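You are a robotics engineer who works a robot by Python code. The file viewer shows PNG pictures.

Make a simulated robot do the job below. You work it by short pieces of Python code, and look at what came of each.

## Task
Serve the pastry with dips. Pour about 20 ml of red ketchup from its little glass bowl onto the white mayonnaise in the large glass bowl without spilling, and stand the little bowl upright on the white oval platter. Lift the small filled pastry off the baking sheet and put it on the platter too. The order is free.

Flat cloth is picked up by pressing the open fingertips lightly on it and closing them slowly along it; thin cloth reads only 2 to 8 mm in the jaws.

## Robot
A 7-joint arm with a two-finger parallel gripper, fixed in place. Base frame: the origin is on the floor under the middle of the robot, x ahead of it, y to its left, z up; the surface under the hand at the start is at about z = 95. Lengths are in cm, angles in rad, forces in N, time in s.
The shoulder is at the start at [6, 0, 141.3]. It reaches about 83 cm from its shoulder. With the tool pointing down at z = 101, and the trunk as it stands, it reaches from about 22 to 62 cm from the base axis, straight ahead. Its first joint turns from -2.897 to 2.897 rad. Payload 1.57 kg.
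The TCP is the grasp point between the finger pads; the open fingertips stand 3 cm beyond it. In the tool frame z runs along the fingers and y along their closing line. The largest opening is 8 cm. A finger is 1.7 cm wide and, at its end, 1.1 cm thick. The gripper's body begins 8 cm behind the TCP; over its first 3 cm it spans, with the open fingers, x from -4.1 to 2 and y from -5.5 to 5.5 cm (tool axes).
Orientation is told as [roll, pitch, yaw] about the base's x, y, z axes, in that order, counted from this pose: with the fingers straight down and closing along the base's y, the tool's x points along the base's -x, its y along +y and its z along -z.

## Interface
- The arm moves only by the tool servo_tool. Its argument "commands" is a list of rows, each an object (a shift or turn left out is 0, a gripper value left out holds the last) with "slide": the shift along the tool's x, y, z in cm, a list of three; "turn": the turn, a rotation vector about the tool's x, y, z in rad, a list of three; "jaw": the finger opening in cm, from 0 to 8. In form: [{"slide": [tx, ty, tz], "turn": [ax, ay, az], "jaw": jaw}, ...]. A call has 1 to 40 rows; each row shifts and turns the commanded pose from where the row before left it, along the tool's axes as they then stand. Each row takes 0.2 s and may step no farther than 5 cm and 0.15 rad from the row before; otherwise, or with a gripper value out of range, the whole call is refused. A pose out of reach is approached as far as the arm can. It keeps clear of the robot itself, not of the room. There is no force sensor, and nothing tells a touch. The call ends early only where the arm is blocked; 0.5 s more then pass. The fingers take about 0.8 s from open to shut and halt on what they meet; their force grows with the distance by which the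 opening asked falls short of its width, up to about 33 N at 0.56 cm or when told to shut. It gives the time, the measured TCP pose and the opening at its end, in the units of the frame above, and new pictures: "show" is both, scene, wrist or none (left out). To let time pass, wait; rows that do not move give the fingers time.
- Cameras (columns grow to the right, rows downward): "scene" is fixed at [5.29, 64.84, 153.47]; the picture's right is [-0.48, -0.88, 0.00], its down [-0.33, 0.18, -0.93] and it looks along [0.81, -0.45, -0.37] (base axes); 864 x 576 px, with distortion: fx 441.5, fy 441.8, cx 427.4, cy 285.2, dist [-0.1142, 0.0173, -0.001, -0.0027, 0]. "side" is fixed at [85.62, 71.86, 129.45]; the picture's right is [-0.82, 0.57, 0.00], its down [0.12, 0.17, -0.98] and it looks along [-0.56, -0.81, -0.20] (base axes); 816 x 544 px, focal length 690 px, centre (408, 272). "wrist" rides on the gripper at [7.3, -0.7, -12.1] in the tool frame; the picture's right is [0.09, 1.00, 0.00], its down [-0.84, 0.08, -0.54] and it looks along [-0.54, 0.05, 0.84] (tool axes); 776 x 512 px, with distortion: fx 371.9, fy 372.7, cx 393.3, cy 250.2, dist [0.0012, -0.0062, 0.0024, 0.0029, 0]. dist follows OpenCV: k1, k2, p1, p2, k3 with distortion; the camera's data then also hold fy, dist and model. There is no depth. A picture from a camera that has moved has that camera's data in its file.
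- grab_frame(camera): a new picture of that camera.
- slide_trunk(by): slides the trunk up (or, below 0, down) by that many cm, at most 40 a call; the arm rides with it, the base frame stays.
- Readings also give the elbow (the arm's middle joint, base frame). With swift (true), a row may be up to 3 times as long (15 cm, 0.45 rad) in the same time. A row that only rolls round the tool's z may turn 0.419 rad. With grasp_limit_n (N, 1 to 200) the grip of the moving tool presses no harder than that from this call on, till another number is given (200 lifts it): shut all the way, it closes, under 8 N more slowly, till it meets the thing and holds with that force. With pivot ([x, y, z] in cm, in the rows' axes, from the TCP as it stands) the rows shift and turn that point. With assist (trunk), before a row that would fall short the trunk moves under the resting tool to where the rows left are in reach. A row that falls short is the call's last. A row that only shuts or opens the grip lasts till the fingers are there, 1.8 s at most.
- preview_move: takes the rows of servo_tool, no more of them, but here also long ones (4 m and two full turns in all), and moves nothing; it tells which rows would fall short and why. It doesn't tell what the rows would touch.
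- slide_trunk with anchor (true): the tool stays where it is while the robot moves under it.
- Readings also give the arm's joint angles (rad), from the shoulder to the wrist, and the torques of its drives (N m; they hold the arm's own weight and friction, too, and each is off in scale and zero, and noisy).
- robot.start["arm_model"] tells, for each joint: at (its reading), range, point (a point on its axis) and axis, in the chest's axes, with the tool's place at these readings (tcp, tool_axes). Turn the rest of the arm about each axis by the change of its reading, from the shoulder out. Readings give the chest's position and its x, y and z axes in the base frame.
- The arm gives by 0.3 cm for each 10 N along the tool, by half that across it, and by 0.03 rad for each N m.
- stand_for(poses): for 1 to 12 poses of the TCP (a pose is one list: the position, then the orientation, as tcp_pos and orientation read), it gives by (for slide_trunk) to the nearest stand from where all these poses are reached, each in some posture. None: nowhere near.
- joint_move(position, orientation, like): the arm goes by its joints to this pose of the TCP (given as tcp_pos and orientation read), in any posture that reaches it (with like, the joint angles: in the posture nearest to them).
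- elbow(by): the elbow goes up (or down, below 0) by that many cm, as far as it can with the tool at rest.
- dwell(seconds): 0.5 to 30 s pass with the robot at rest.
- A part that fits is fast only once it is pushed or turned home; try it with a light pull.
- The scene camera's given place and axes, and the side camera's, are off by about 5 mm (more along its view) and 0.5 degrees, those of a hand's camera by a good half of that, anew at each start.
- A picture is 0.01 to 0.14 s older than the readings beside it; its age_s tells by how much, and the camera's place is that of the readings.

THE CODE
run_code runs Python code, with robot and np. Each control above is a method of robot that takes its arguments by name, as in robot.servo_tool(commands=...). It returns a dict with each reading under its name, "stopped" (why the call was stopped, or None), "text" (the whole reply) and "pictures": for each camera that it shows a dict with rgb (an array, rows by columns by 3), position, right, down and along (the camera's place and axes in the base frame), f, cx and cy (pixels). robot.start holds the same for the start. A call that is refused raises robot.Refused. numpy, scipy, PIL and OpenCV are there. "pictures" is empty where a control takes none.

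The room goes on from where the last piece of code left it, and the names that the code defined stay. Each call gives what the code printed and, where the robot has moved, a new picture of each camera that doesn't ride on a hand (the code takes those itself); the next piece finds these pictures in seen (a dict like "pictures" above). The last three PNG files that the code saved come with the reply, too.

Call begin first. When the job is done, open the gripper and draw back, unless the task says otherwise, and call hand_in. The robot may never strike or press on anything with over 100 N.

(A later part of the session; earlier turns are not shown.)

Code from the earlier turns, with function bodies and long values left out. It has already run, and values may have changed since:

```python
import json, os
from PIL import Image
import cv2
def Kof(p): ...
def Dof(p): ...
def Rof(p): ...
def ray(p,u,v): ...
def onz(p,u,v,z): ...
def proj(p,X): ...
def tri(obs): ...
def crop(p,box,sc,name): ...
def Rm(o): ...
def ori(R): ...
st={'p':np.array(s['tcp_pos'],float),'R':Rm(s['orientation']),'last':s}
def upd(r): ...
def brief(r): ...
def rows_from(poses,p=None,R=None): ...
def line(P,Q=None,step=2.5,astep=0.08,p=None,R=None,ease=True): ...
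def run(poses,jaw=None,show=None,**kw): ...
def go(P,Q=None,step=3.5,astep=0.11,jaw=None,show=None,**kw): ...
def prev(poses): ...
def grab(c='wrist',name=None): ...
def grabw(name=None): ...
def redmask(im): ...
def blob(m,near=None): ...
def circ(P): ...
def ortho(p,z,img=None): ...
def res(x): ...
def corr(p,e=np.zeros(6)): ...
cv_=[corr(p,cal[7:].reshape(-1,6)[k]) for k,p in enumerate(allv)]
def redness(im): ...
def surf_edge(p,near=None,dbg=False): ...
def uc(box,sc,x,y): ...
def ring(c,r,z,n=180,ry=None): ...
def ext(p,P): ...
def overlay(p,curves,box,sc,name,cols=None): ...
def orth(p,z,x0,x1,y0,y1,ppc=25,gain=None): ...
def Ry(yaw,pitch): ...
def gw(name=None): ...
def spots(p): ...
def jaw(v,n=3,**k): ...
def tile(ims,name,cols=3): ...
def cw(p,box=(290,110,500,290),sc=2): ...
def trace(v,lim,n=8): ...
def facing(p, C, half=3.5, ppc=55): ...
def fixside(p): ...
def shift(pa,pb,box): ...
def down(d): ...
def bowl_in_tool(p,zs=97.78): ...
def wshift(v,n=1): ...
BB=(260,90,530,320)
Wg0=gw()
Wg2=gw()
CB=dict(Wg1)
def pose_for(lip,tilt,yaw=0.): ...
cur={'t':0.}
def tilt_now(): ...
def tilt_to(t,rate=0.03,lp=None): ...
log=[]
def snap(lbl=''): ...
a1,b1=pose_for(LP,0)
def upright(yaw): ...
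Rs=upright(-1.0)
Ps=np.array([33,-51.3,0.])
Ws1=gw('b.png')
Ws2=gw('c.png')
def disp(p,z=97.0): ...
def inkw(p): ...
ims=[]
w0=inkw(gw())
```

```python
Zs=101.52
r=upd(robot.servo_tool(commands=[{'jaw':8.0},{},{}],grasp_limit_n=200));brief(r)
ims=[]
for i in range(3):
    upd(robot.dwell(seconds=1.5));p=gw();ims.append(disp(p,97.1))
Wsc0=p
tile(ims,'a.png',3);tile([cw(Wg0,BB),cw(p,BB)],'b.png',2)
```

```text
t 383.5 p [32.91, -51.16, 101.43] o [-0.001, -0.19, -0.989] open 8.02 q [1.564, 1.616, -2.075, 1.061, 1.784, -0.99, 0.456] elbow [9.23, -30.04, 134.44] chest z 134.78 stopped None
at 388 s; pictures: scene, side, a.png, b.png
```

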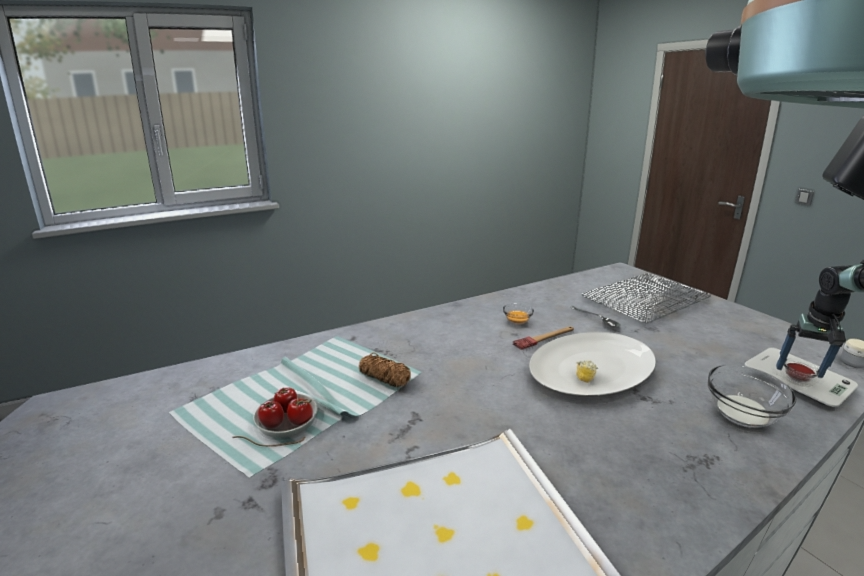

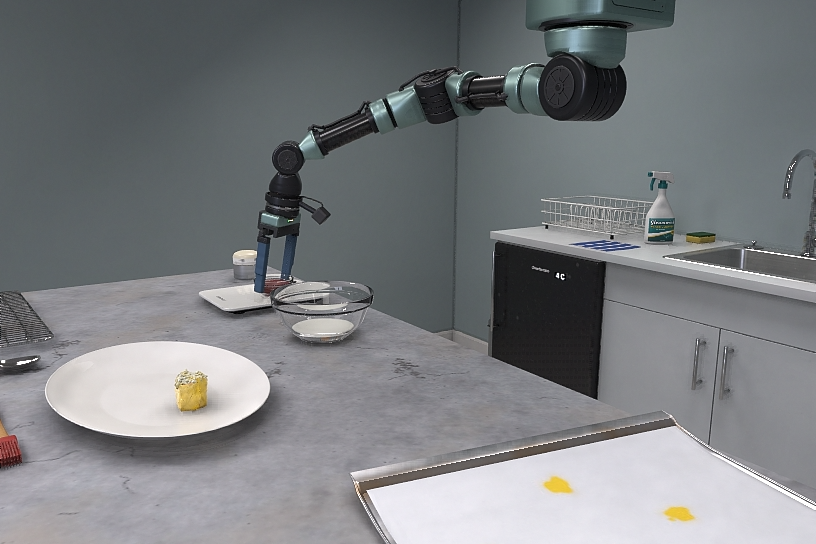

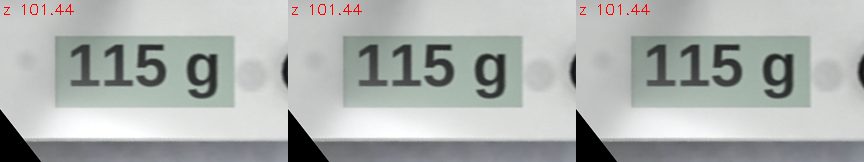

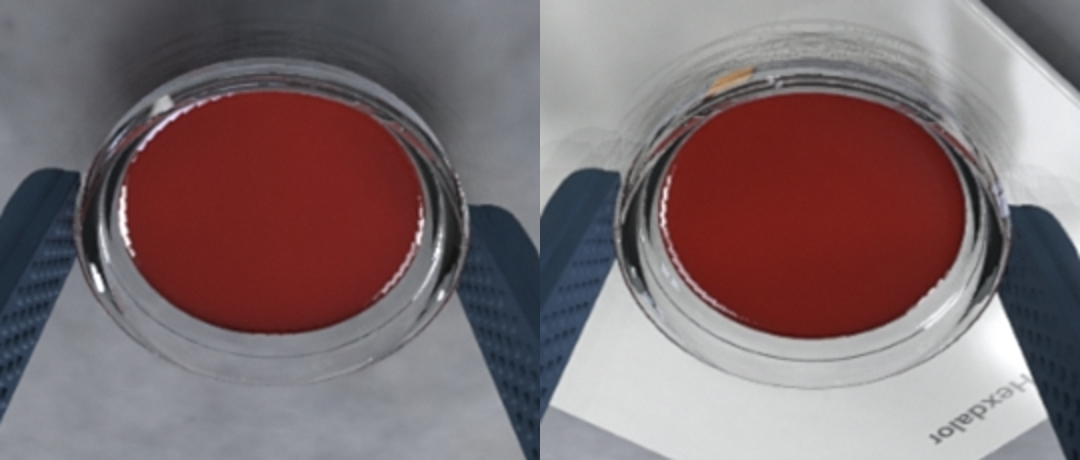

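```python
def grip():
    upd(robot.servo_tool(commands=[{'jaw':0},{},{}],grasp_limit_n=6))
    r=upd(robot.servo_tool(commands=[{'jaw':0},{},{}],grasp_limit_n=16));brief(r);upd(robot.dwell(seconds=0.5))
grip()
go(st['p']+[0,0,1.5],None,step=0.5);Wg3=gw()
go(Ps+[0,0,111],Rs,step=1.3)
go(a1+[0,0,5.5],b1,step=1.8,astep=0.08)
r=upd(robot.slide_trunk(by=7,anchor=True));brief(r)
go(a1,b1,step=1.0);upd(robot.dwell(seconds=1));cur['t']=0.
ims=[snap()]
tile([cw(Wg2,BB),cw(Wg3,BB)],'b.png',2)
for t in (0.2,0.3,0.4):
    tilt_to(t);upd(robot.dwell(seconds=2));ims.append(snap())
tile(ims,'a.png',2);crop(grab('side'),(250,220,400,360),6,'c.png');brief(st['last'])
```

```text
t 390.1 p [32.91, -51.17, 101.44] o [-0.001, -0.19, -0.989] open 7.51 q [1.564, 1.616, -2.075, 1.061, 1.784, -0.99, 0.456] elbow [9.23, -30.04, 134.44] chest z 134.78 stopped None
t 391.9 p [32.98, -51.25, 102.96] o [-0.001, -0.19, -0.989] open 7.51 q [1.573, 1.642, -2.054, 1.077, 1.789, -1.016, 0.457] elbow [8.52, -29.87, 135.55] chest z 134.78 stopped None
t 394.3 p [33.01, -51.27, 111.05] o [-0.001, -0.19, -0.989] open 7.51 q [1.614, 1.765, -1.967, 1.136, 1.838, -1.136, 0.456] elbow [7.69, -29.88, 140.13] chest z 135.27 stopped None
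t 399.0 p [37.38, -27.39, 111.11] o [-0.007, -0.195, -0.002] open 7.51 q [1.716, 1.873, -1.855, 1.958, 1.712, -1.012, 0.188] elbow [4.69, -29.16, 143.75] chest z 135.29 stopped None
t 400.7 p [37.4, -27.51, 111.17] o [-0.007, -0.195, -0.002] open 7.51 q [1.658, 1.766, -2.005, 1.916, 1.56, -0.913, 0.239] elbow [6.14, -29.96, 146.51] chest z 142.11 stopped None
t 402.9 p [37.28, -27.34, 105.71] o [-0.007, -0.194, 0.008] open 7.51 q [1.62, 1.642, -2.107, 1.847, 1.424, -0.848, 0.262] elbow [7.28, -30.18, 143.26] chest z 142.9 stopped None
t 413.9 p [36.52, -27.47, 107.11] o [-0.003, -0.594, 0.013] open 7.51 q [1.943, 1.539, -2.121, 2.021, 1.108, -0.513, 0.269] elbow [-2.55, -28.86, 140.26] chest z 142.91 stopped None
at 414 s; pictures: scene, side, b.png, a.png, c.png
```

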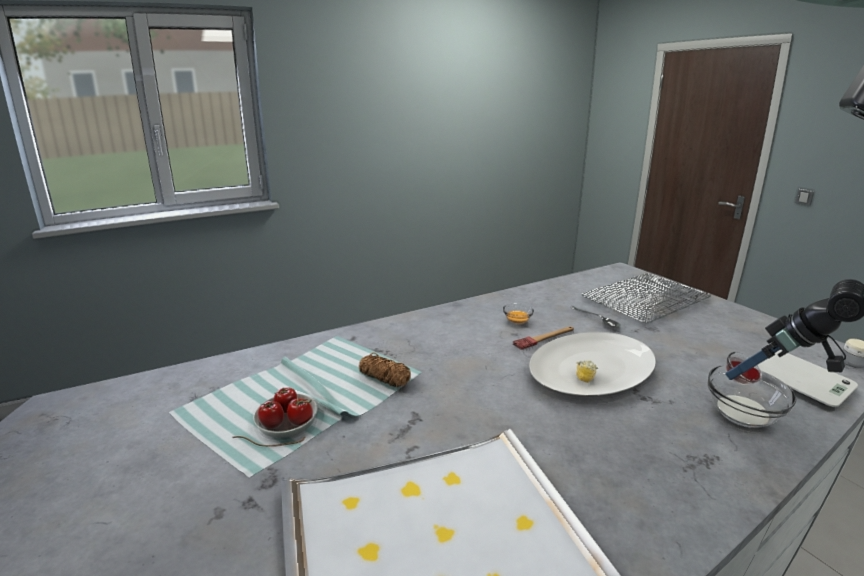

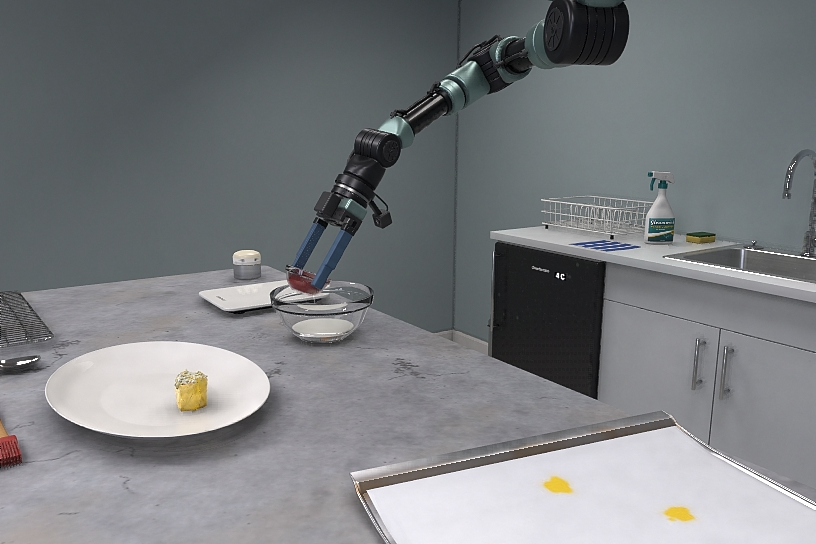

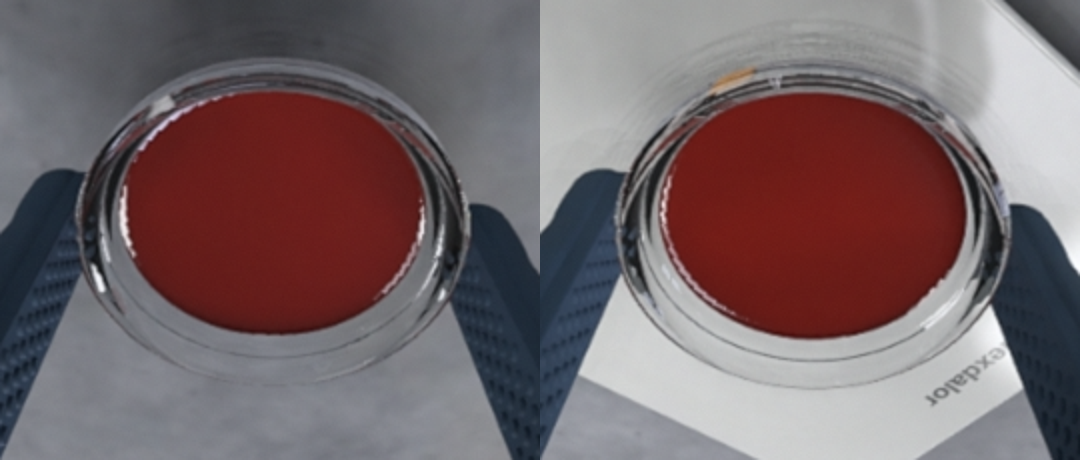

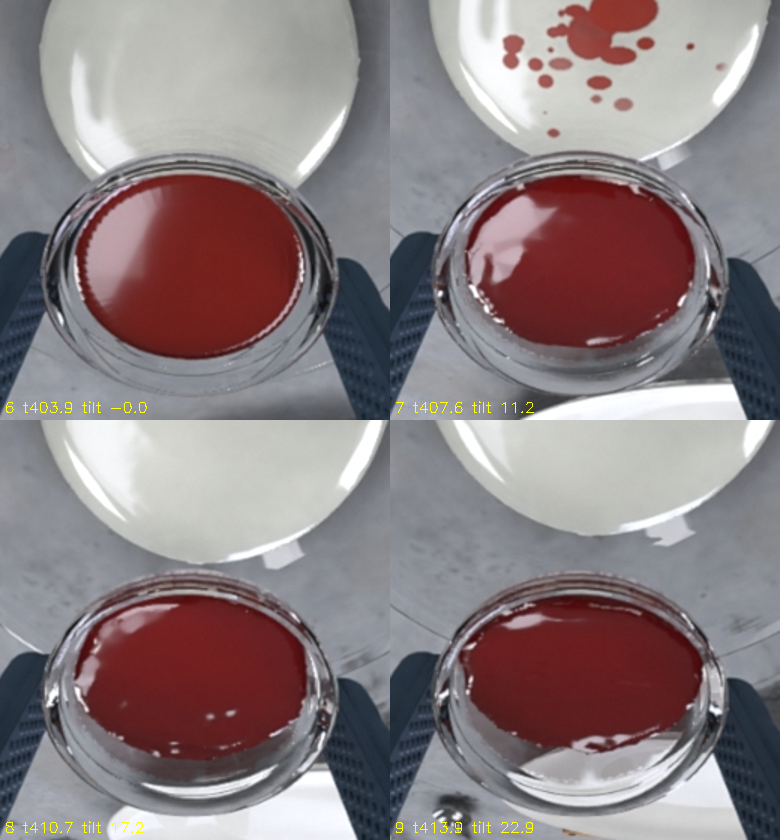

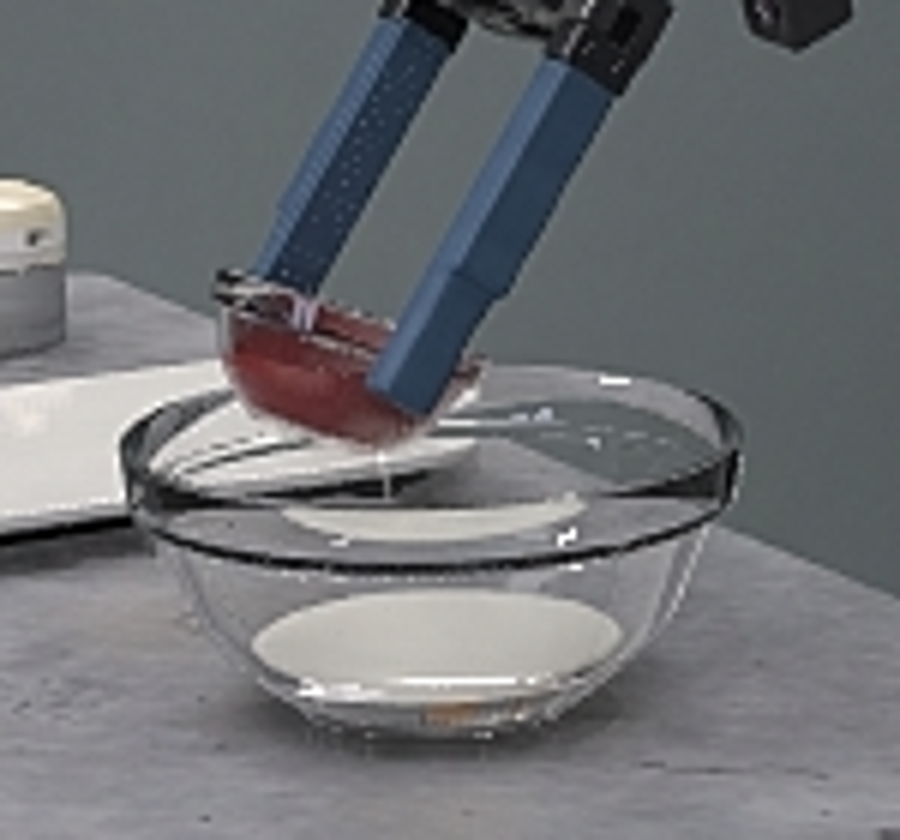

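```python
PB=(270,0,530,300)
def sside(): return cw(grab('side'),(265,240,385,350),3.25)
ims=[];sd=[]
upd(robot.dwell(seconds=3));ims.append(snap());sd.append(sside())
for t in (0.48,0.56):
    tilt_to(t,0.02);upd(robot.dwell(seconds=2.5));ims.append(snap());sd.append(sside())
tile(ims,'a.png',3);tile(sd,'b.png',3);brief(st['last'])
```

```text
t 424.4 p [36.04, -27.34, 107.54] o [-0.005, -0.754, 0.013] open 7.51 q [2.07, 1.466, -2.149, 2.047, 1.002, -0.375, 0.23] elbow [-5.83, -27.25, 137.89] chest z 142.91 stopped None
at 425 s; pictures: scene, side, a.png, b.png
```

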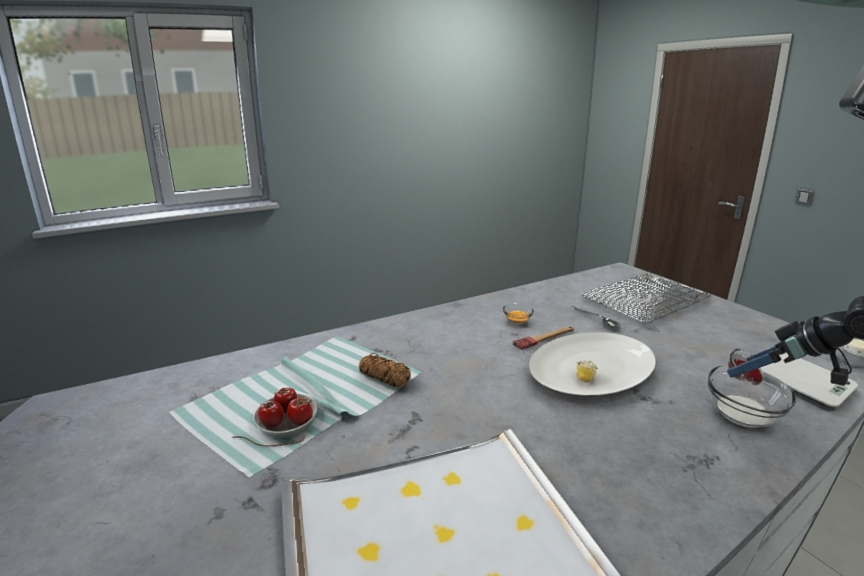

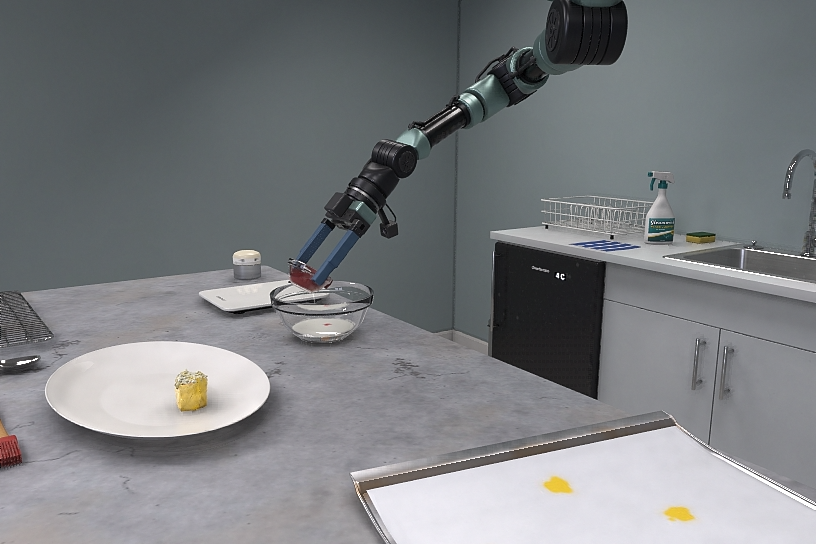

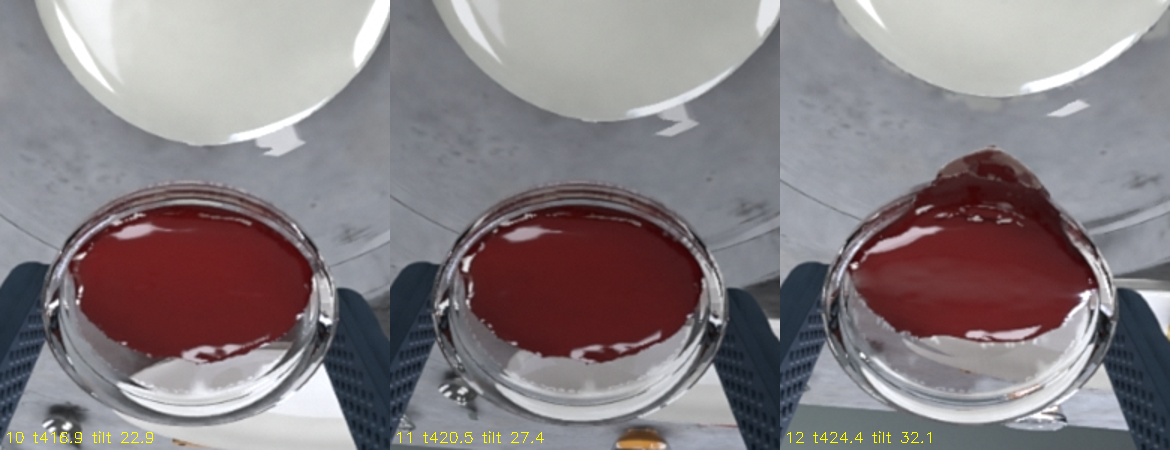

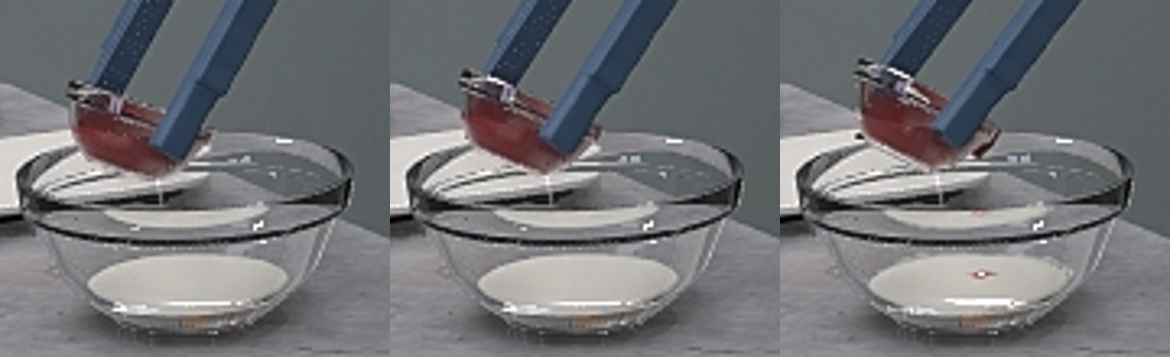

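```python
CB=dict(CB);CB['position']=CB['position']-np.array([0,0,0.08])
zz=np.array([-3.15,-3.0,-2.5,-2.0,-1.5,-0.92,-0.65,0.15]);rr=np.array([1.2,1.65,2.25,2.62,2.9,3.1,3.25,3.6])
g=np.arange(-3.6,3.6,0.06);GX,GY,GZ=np.meshgrid(g,g,np.arange(-3.13,0.15,0.04),indexing='ij');ins=np.hypot(GX,GY)<np.interp(GZ,zz,rr);VX,VY,VZ=GX[ins],GY[ins],GZ[ins];dv=0.06*0.06*0.04
V0=(VZ<-0.92).sum()*dv;print('V0',V0)
for d in (20,25,30,35,40,45): print(d,V0-((VZ<0.15-(VX+3.6)*np.tan(np.radians(d))).sum()*dv))
def wallhit(u,v):
    o,d=ray(CB,u,v);ts=np.arange(8,22,0.005);P=o+np.outer(ts,d)
    inside=(np.hypot(P[:,0],P[:,1])<np.interp(P[:,2],zz,rr))&(P[:,2]>-3.15)&(P[:,2]<0.15)
    k=np.nonzero(inside)[0];return P[k[-1]] if len(k) else None
def rear(p):
    a=cv2.GaussianBlur(p['rgb'],(0,0),0.7).astype(float);m=(a[...,0]>1.45*a[...,1])&(a[...,0]-a[...,1]>25);pts=[]
    for uu in range(350,442,4):
        c=np.nonzero(m[150:290,uu])[0]
        if len(c):
            X=wallhit(uu,150+c.max()+0.5)
            if X is not None: pts.append(X)
    return np.array(pts)
def est(p,head=0.15):
    P=rear(p);sl=np.median((0.15+head-P[:,2])/(P[:,0]+3.6))
    A=np.c_[np.ones(len(P)),P[:,0]];k=np.linalg.lstsq(A,P[:,2],rcond=None)[0]
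    mid=P[np.abs(P[:,1])<0.8].mean(0)
    return 'rear %s slope %.1f poured~%.1f | free fit slope %.1f poured~%.1f'%(mid.round(2),np.degrees(np.arctan(sl)),V0-(VZ<0.15+head-(VX+3.6)*sl).sum()*dv,np.degrees(np.arctan(-k[1])),V0-(VZ<k[0]+k[1]*VX).sum()*dv)
for i in range(6,13): print(i,est(log[i]))
ims=[];sd=[]
for i in range(3):
    upd(robot.dwell(seconds=1.5));ims.append(snap());sd.append(sside());print(est(log[-1]))
tile(ims,'a.png',3);tile(sd,'b.png',3)
```

```text
V0 45.001728
20 4.853375999999997
25 13.480704
30 21.297456
35 28.07424
40 33.531264
45 37.816128
6 rear [ 3.08  0.04 -0.89] slope 10.3 poured~-19.2 | free fit slope 2.3 poured~-4.6
7 rear [ 2.95  0.02 -1.23] slope 13.1 poured~-13.2 | free fit slope 6.0 poured~-0.9
8 rear [ 2.85  0.   -1.49] slope 15.9 poured~-7.7 | free fit slope 6.0 poured~8.0
9 rear [ 2.64 -0.03 -1.88] slope 18.7 poured~-2.2 | free fit slope 17.3 poured~0.2
10 rear [ 2.64 -0.03 -1.88] slope 18.7 poured~-2.2 | free fit slope 17.3 poured~0.2
11 rear [ 2.62 -0.03 -1.91] slope 18.7 poured~-2.2 | free fit slope 17.7 poured~0.4
12 rear [ 2.23  0.02 -2.45] slope 24.3 poured~8.3 | free fit slope 24.1 poured~8.6
rear [ 2.13  0.01 -2.56] slope 25.6 poured~10.6 | free fit slope 40.8 poured~-6.6
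rear [ 2.12  0.01 -2.57] slope 26.1 poured~11.4 | free fit slope 35.4 poured~-0.4
rear [ 2.12  0.01 -2.56] slope 26.1 poured~11.3 | free fit slope 37.3 poured~-2.9
at 432 s; pictures: scene, side, a.png, b.png
```

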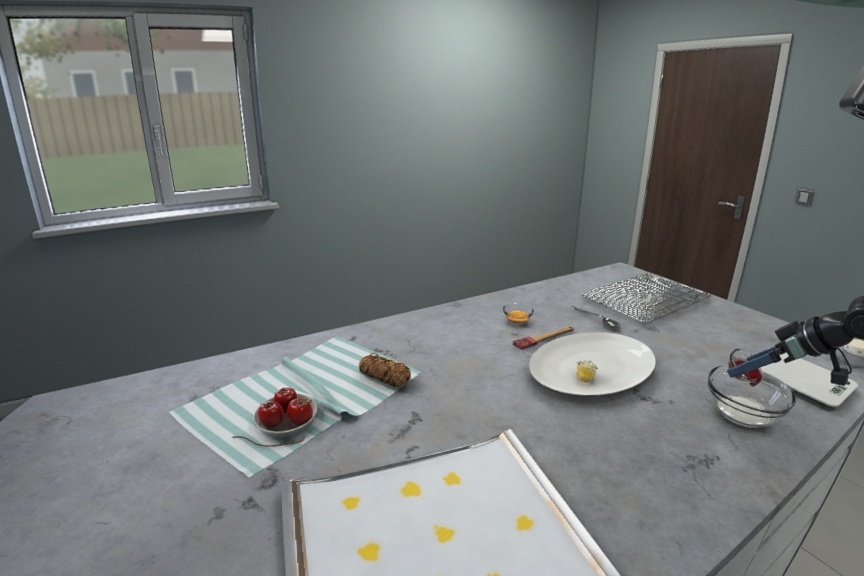

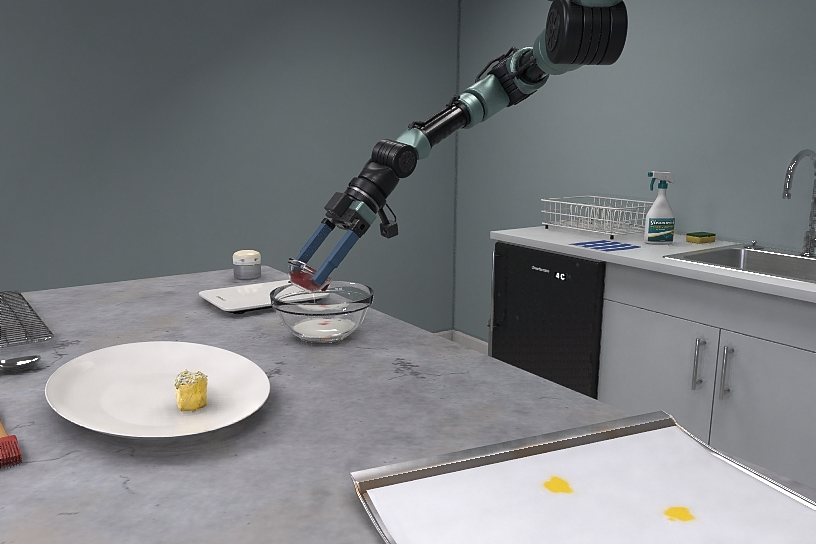

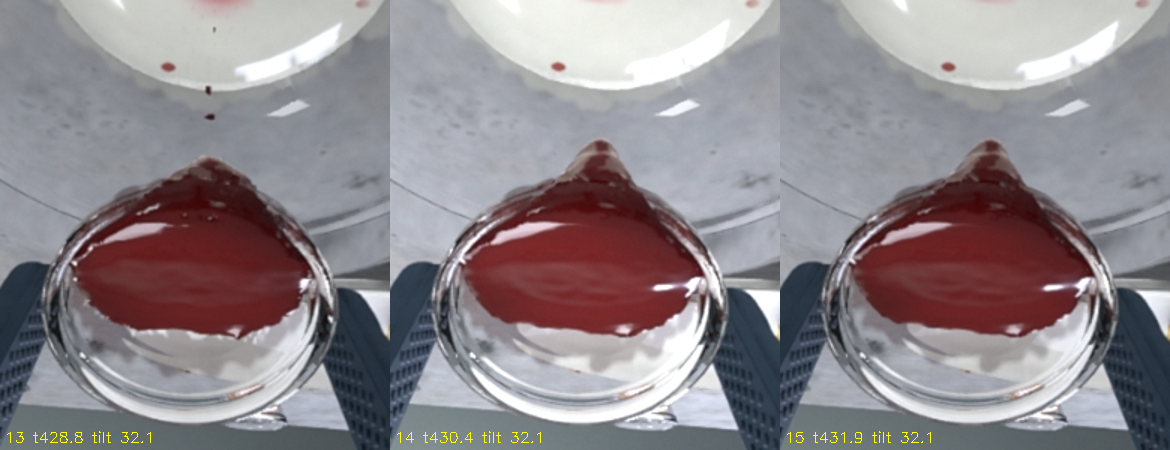

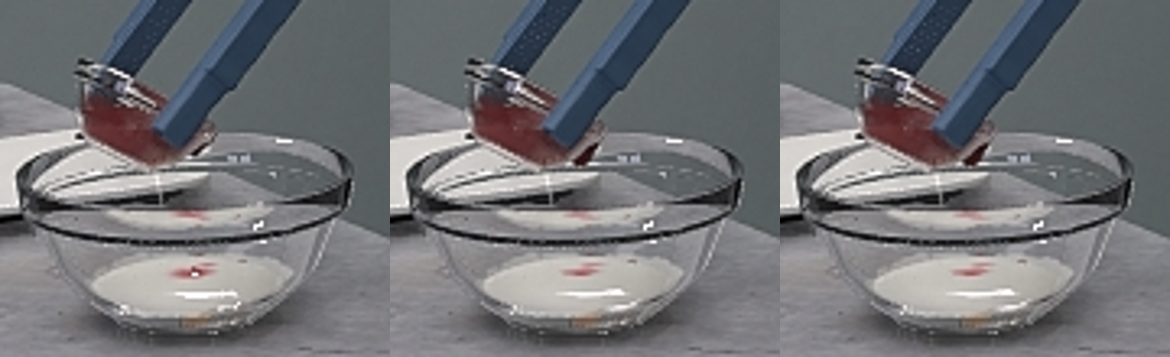

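```python
import time
T=time.time()
ims=[];sd=[]
tilt_to(0.645,0.02);ims.append(snap());sd.append(sside());print(est(log[-1]))
for i in range(5):
    upd(robot.dwell(seconds=1.2));ims.append(snap());sd.append(sside());e=est(log[-1]);print(e)
    if float(e.split('poured~')[1].split()[0])>22.5: tilt_to(0.4,0.06);print('back');break
tile(ims,'a.png',3); tile(sd,'b.png',3); print(time.time()-T)
```

```text
rear [ 2.06 -0.   -2.61] slope 27.1 poured~13.0 | free fit slope -44.3 poured~44.0
rear [ 1.99 -0.01 -2.67] slope 28.0 poured~14.5 | free fit slope -47.8 poured~43.9
rear [ 1.98 -0.01 -2.68] slope 28.2 poured~14.9 | free fit slope -49.6 poured~43.8
rear [ 1.92 -0.02 -2.73] slope 28.8 poured~15.8 | free fit slope -51.1 poured~43.6
rear [ 1.92 -0.02 -2.73] slope 28.8 poured~15.9 | free fit slope -49.0 poured~43.7
rear [ 1.92 -0.02 -2.73] slope 28.8 poured~15.9 | free fit slope -49.1 poured~43.7
47.71702289581299
at 440 s; pictures: scene, side, a.png, b.png
```

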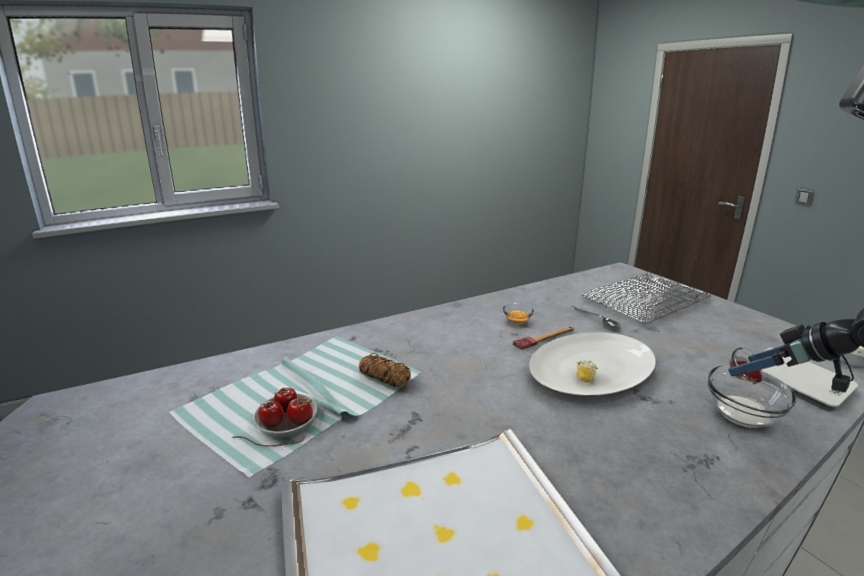

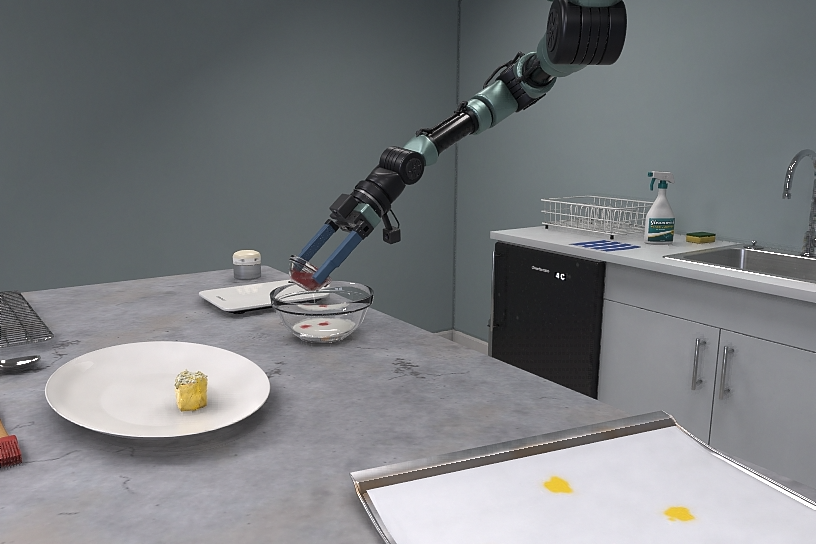

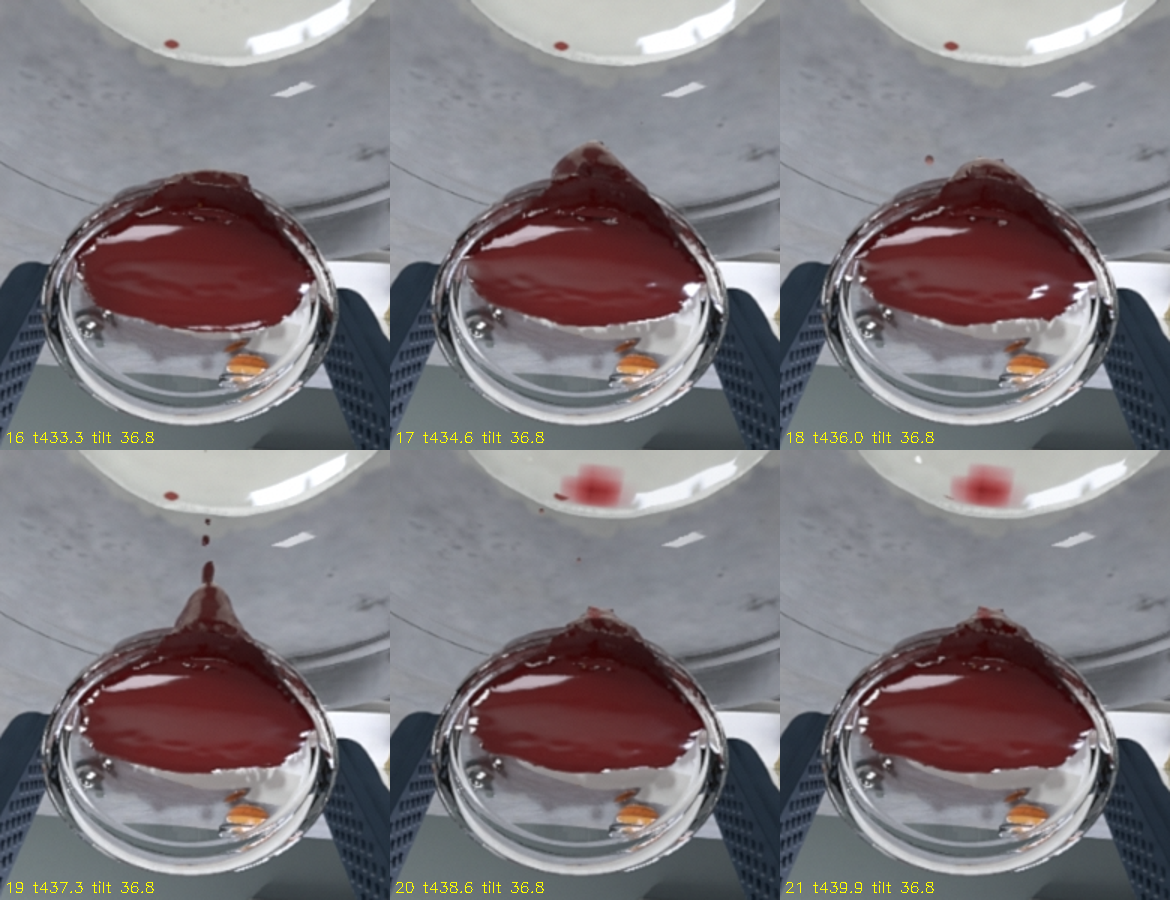

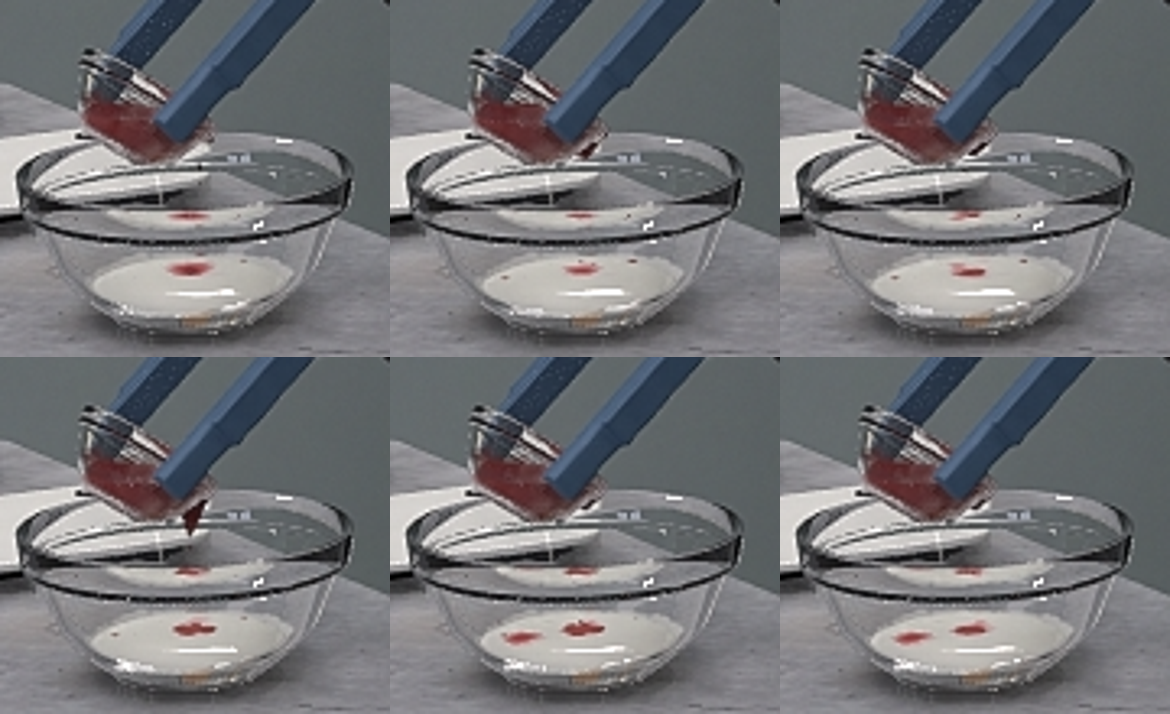

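```python
ims=[];sd=[]
tilt_to(0.70,0.02);ims.append(snap());sd.append(sside());print(est(log[-1]))
for i in range(3):
    upd(robot.dwell(seconds=1.6));ims.append(snap());sd.append(sside());e=est(log[-1]);print(e)
    if float(e.split('poured~')[1].split()[0])>21: break
tilt_to(0.0,0.06);ims.append(snap());sd.append(sside())
upd(robot.dwell(seconds=4));ims.append(snap());sd.append(sside());print(est(log[-1]))
tile(ims,'a.png',3);tile(sd,'b.png',3);Image.fromarray(log[-1]['rgb']).save('c.png');brief(st['last'])
```

```text
rear [ 1.93 -0.02 -2.72] slope 28.8 poured~15.9 | free fit slope 27.1 poured~16.3
rear [ 1.93 -0.02 -2.72] slope 28.8 poured~15.9 | free fit slope 27.1 poured~16.3
rear [ 1.93 -0.02 -2.72] slope 28.8 poured~15.9 | free fit slope 27.1 poured~16.3
rear [ 1.92 -0.02 -2.73] slope 28.8 poured~15.9 | free fit slope 27.4 poured~16.0
rear [ 2.91  0.01 -1.35] slope 14.4 poured~-10.6 | free fit slope 2.9 poured~8.1
t 452.7 p [37.12, -27.56, 105.78] o [-0.001, -0.19, 0.01] open 7.56 q [1.614, 1.623, -2.115, 1.822, 1.426, -0.845, 0.241] elbow [7.43, -30.11, 143.48] chest z 143.36 stopped None
at 453 s; pictures: scene, side, a.png, b.png, c.png
```

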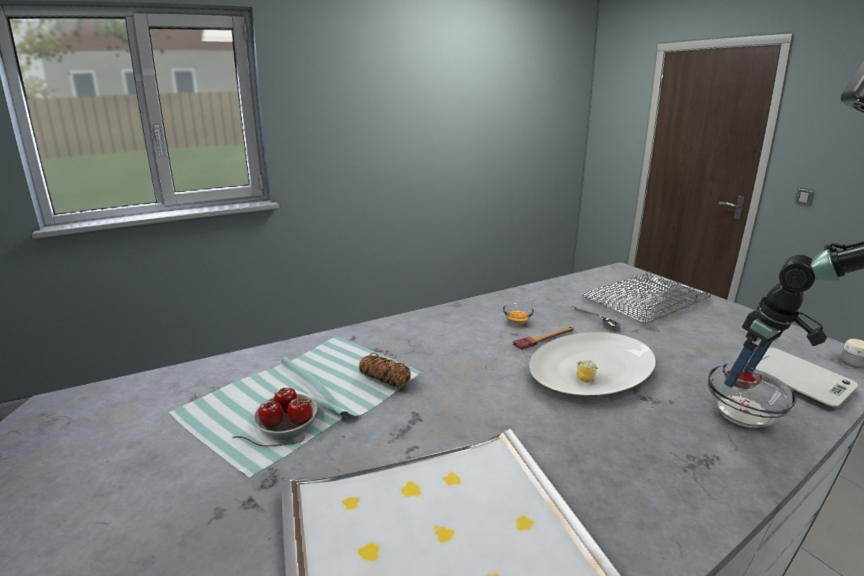

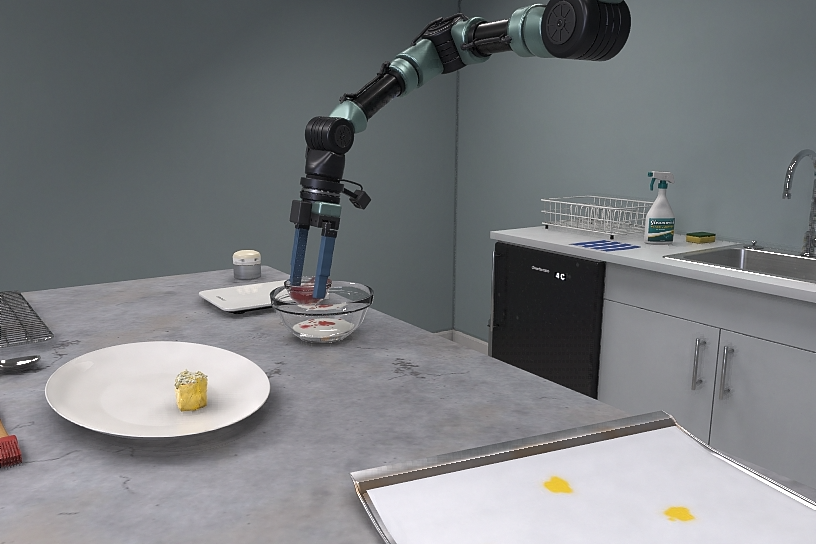

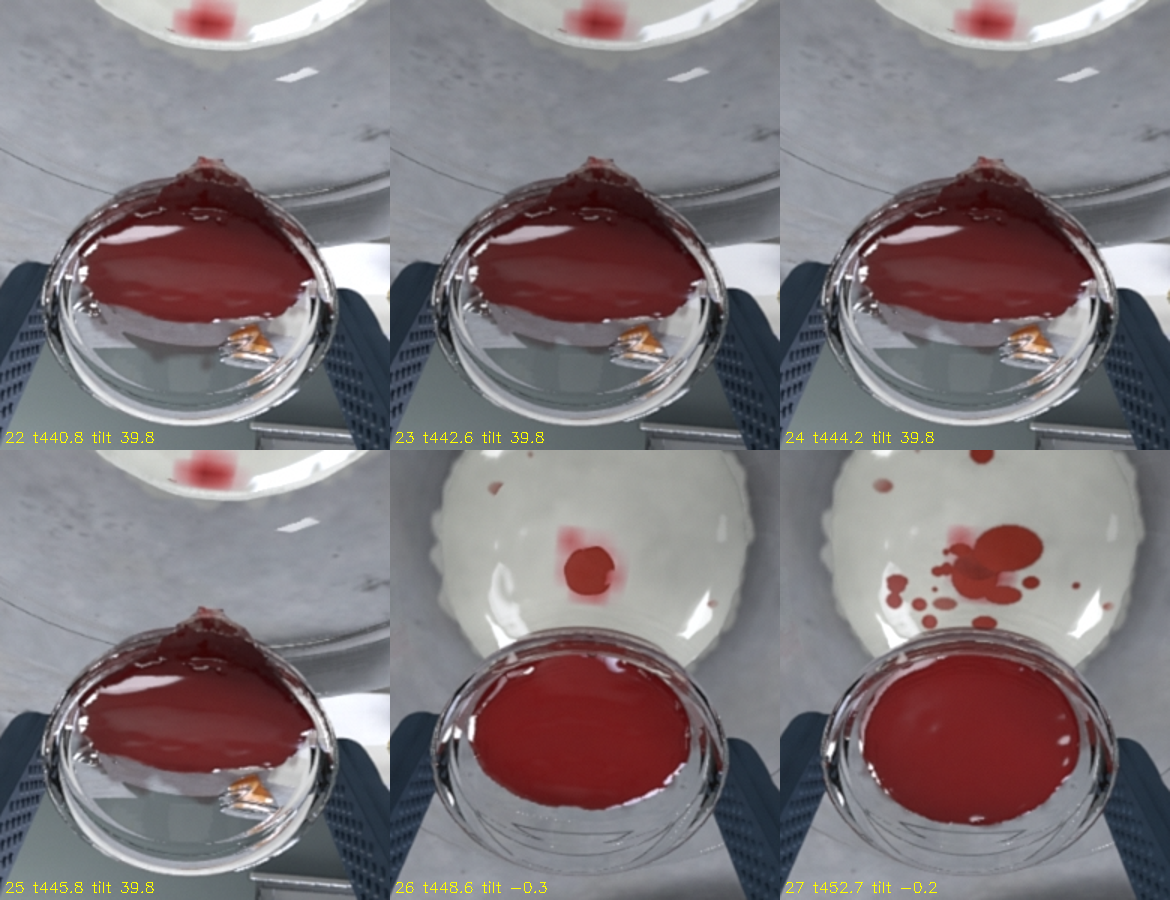

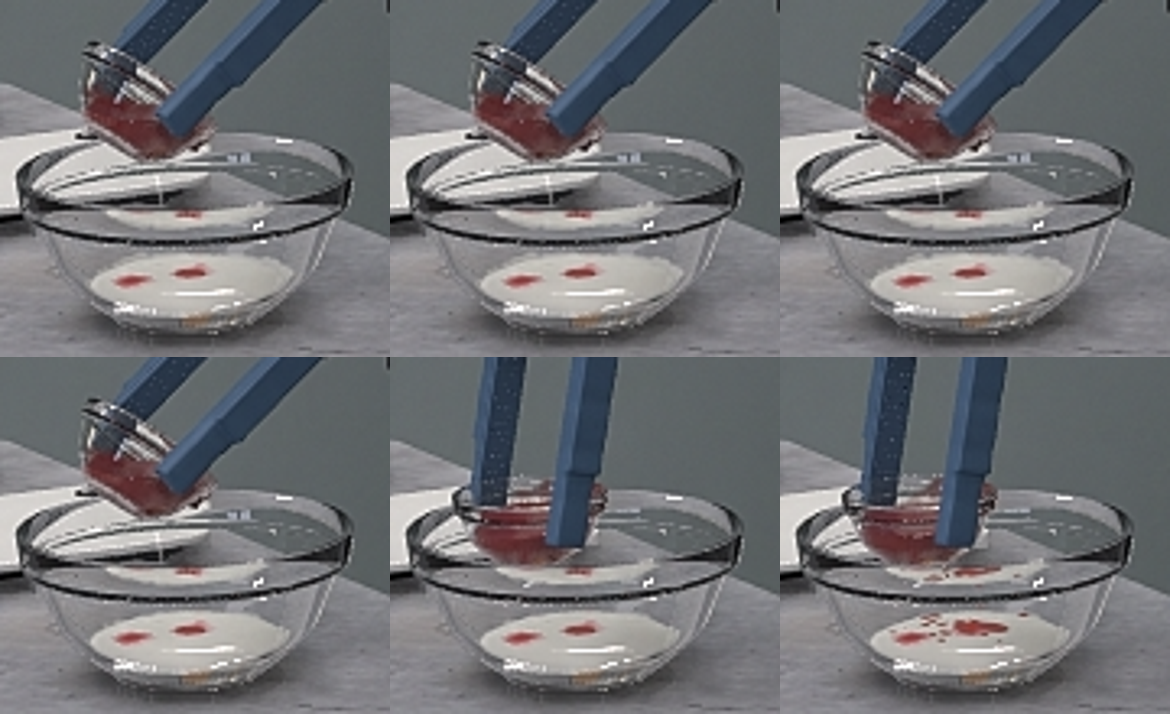

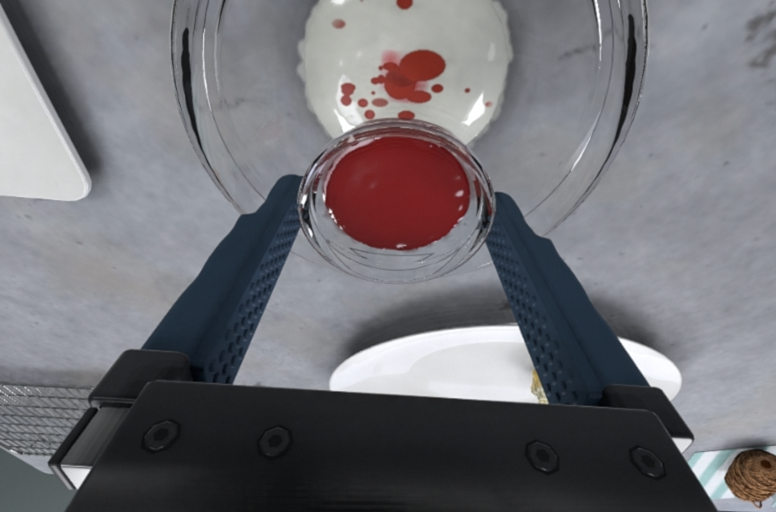

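```python
def to_scale():
    go(a1+[-1.5,0,5.5],b1,step=1.0);upd(robot.dwell(seconds=4));im=snap();print(est(log[-1]));sd=cw(grab('side'),(265,225,385,350),3.25)
    return im,sd
def weigh():
    r=upd(robot.slide_trunk(by=135.3-st['last']['chest position'][2],anchor=True))
    go(Ps+[0,0,111],Rs,step=1.8,astep=0.08)
    go(Ps+[0,0,102.1],Rs,step=1.3);upd(robot.dwell(seconds=0.5))
    w0=inkw(gw());print(w0);ims=[]
    for i in range(8):
        down(0.13);upd(robot.dwell(seconds=0.7));p=gw();w=inkw(p);print(st['p'],w)
        if w[0]>w0[0]+12: break
    else: return None
    ims.append(disp(p,97.1))
    upd(robot.servo_tool(commands=[{'jaw':8.0},{},{}],grasp_limit_n=200))
    for i in range(2):
        upd(robot.dwell(seconds=1.5));p=gw();ims.append(disp(p,97.1))
    tile(ims,'b.png',3);Image.fromarray(p['rgb']).save('c.png');print(est(p));return p
im,sd=to_scale()
Image.fromarray(np.hstack([im[:406],sd[:406]])).save('a.png')
```

```text
t 454.9 p [35.92, -27.37, 111.35] o [-0.003, -0.193, 0.002] open 7.56 q [1.698, 1.731, -2.025, 1.944, 1.508, -0.904, 0.239] elbow [4.98, -29.72, 147.19] chest z 143.7 stopped None
rear [ 2.91  0.01 -1.35] slope 14.4 poured~-10.6 | free fit slope 3.0 poured~8.0
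at 459 s; pictures: scene, side, a.png
```

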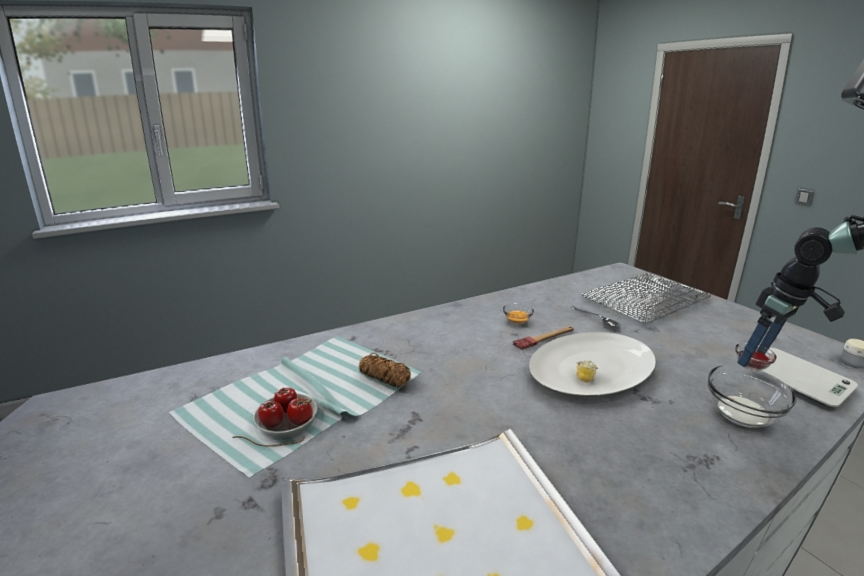

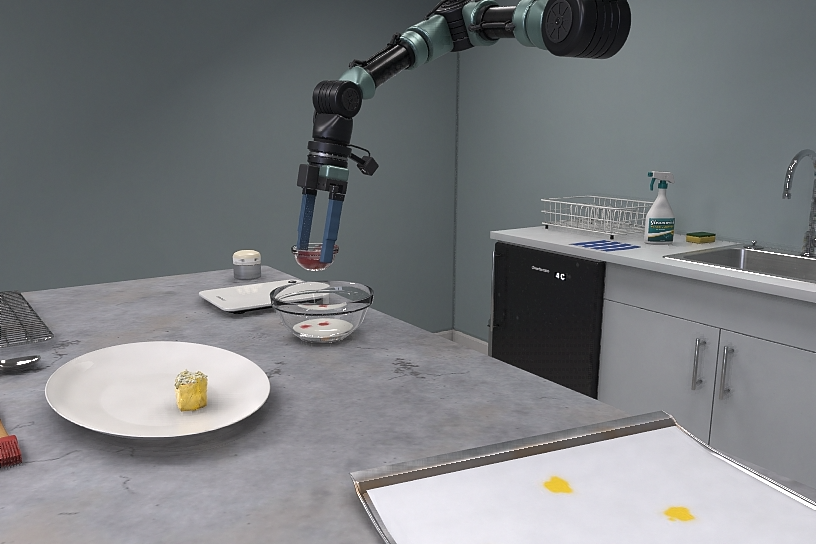

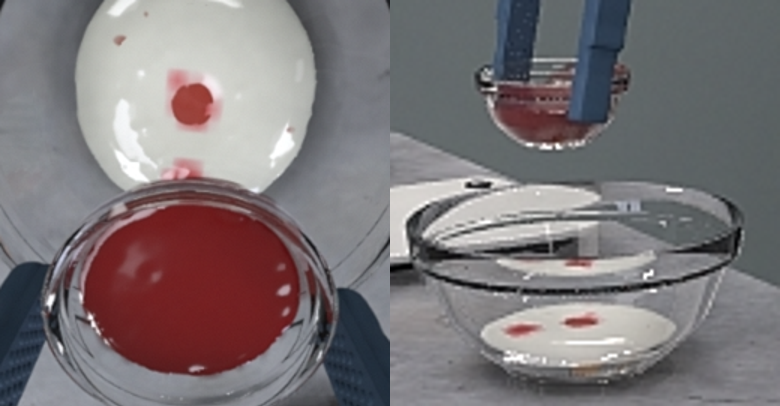

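```python
Wsc1=weigh()
```

```text
t 465.3 p [32.84, -51.34, 110.87] o [0.002, -0.195, -0.993] open 7.56 q [1.627, 1.759, -1.95, 1.15, 1.819, -1.136, 0.466] elbow [7.01, -29.97, 139.79] chest z 135.07 stopped None
t 468.0 p [33.28, -51.4, 102.0] o [-0.005, -0.197, -0.994] open 7.56 q [1.574, 1.609, -2.033, 1.073, 1.738, -1.011, 0.478] elbow [8.64, -29.92, 134.61] chest z 134.86 stopped None
(np.int64(143), 1935)
[ 33.1  -51.31 101.91] (np.int64(142), 1939)
[ 33.19 -51.25 101.69] (np.int64(143), 1910)
[ 33.3  -51.17 101.6 ] (np.int64(142), 1887)
[ 33.22 -51.08 101.54] (np.int64(84), 1524)
[ 33.22 -51.09 101.53] (np.int64(144), 2151)
[ 33.22 -51.1  101.52] (np.int64(143), 2370)
[ 33.22 -51.1  101.52] (np.int64(143), 2001)
[ 33.22 -51.1  101.52] (np.int64(144), 1687)
at 478 s; pictures: scene, side
```

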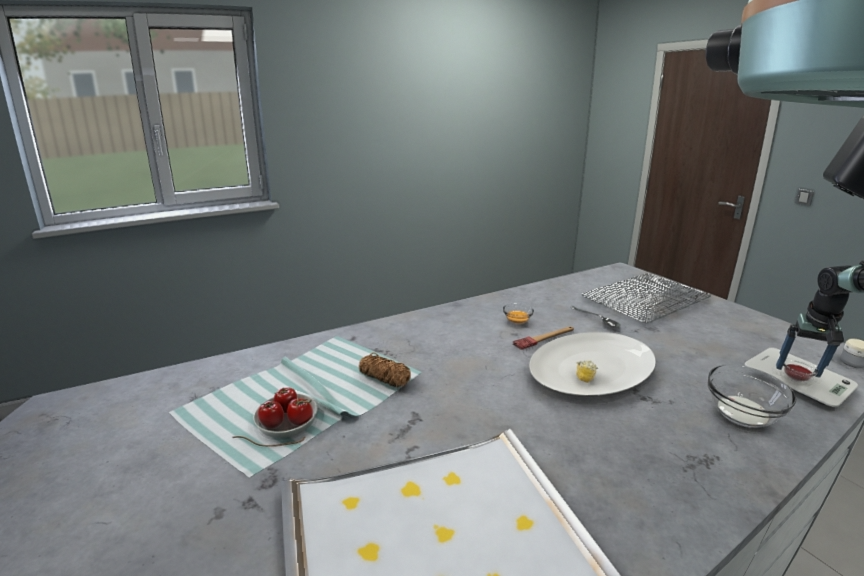

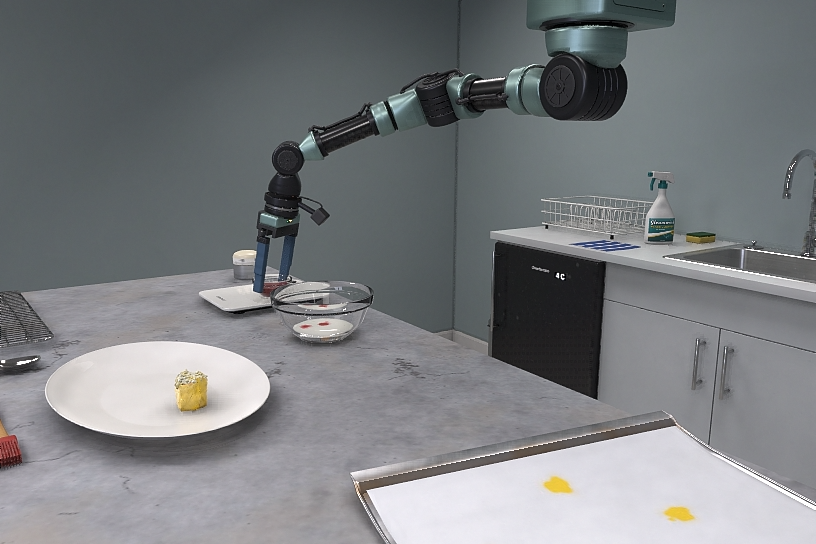

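```python
fs=sorted(f for f in os.listdir('pics') if f.endswith('wrist.png'))[-9:]
print(fs)
tile([np.array(Image.open('pics/'+f).convert('RGB').crop((100,40,300,260)).rotate(70,Image.BICUBIC).resize((300,330))) for f in fs],'a.png',5)
p=gw('b.png')
```

```text
['607_wrist.png', '610_wrist.png', '613_wrist.png', '616_wrist.png', '619_wrist.png', '622_wrist.png', '625_wrist.png', '628_wrist.png', '631_wrist.png']
at 478 s; pictures: a.png, b.png
```

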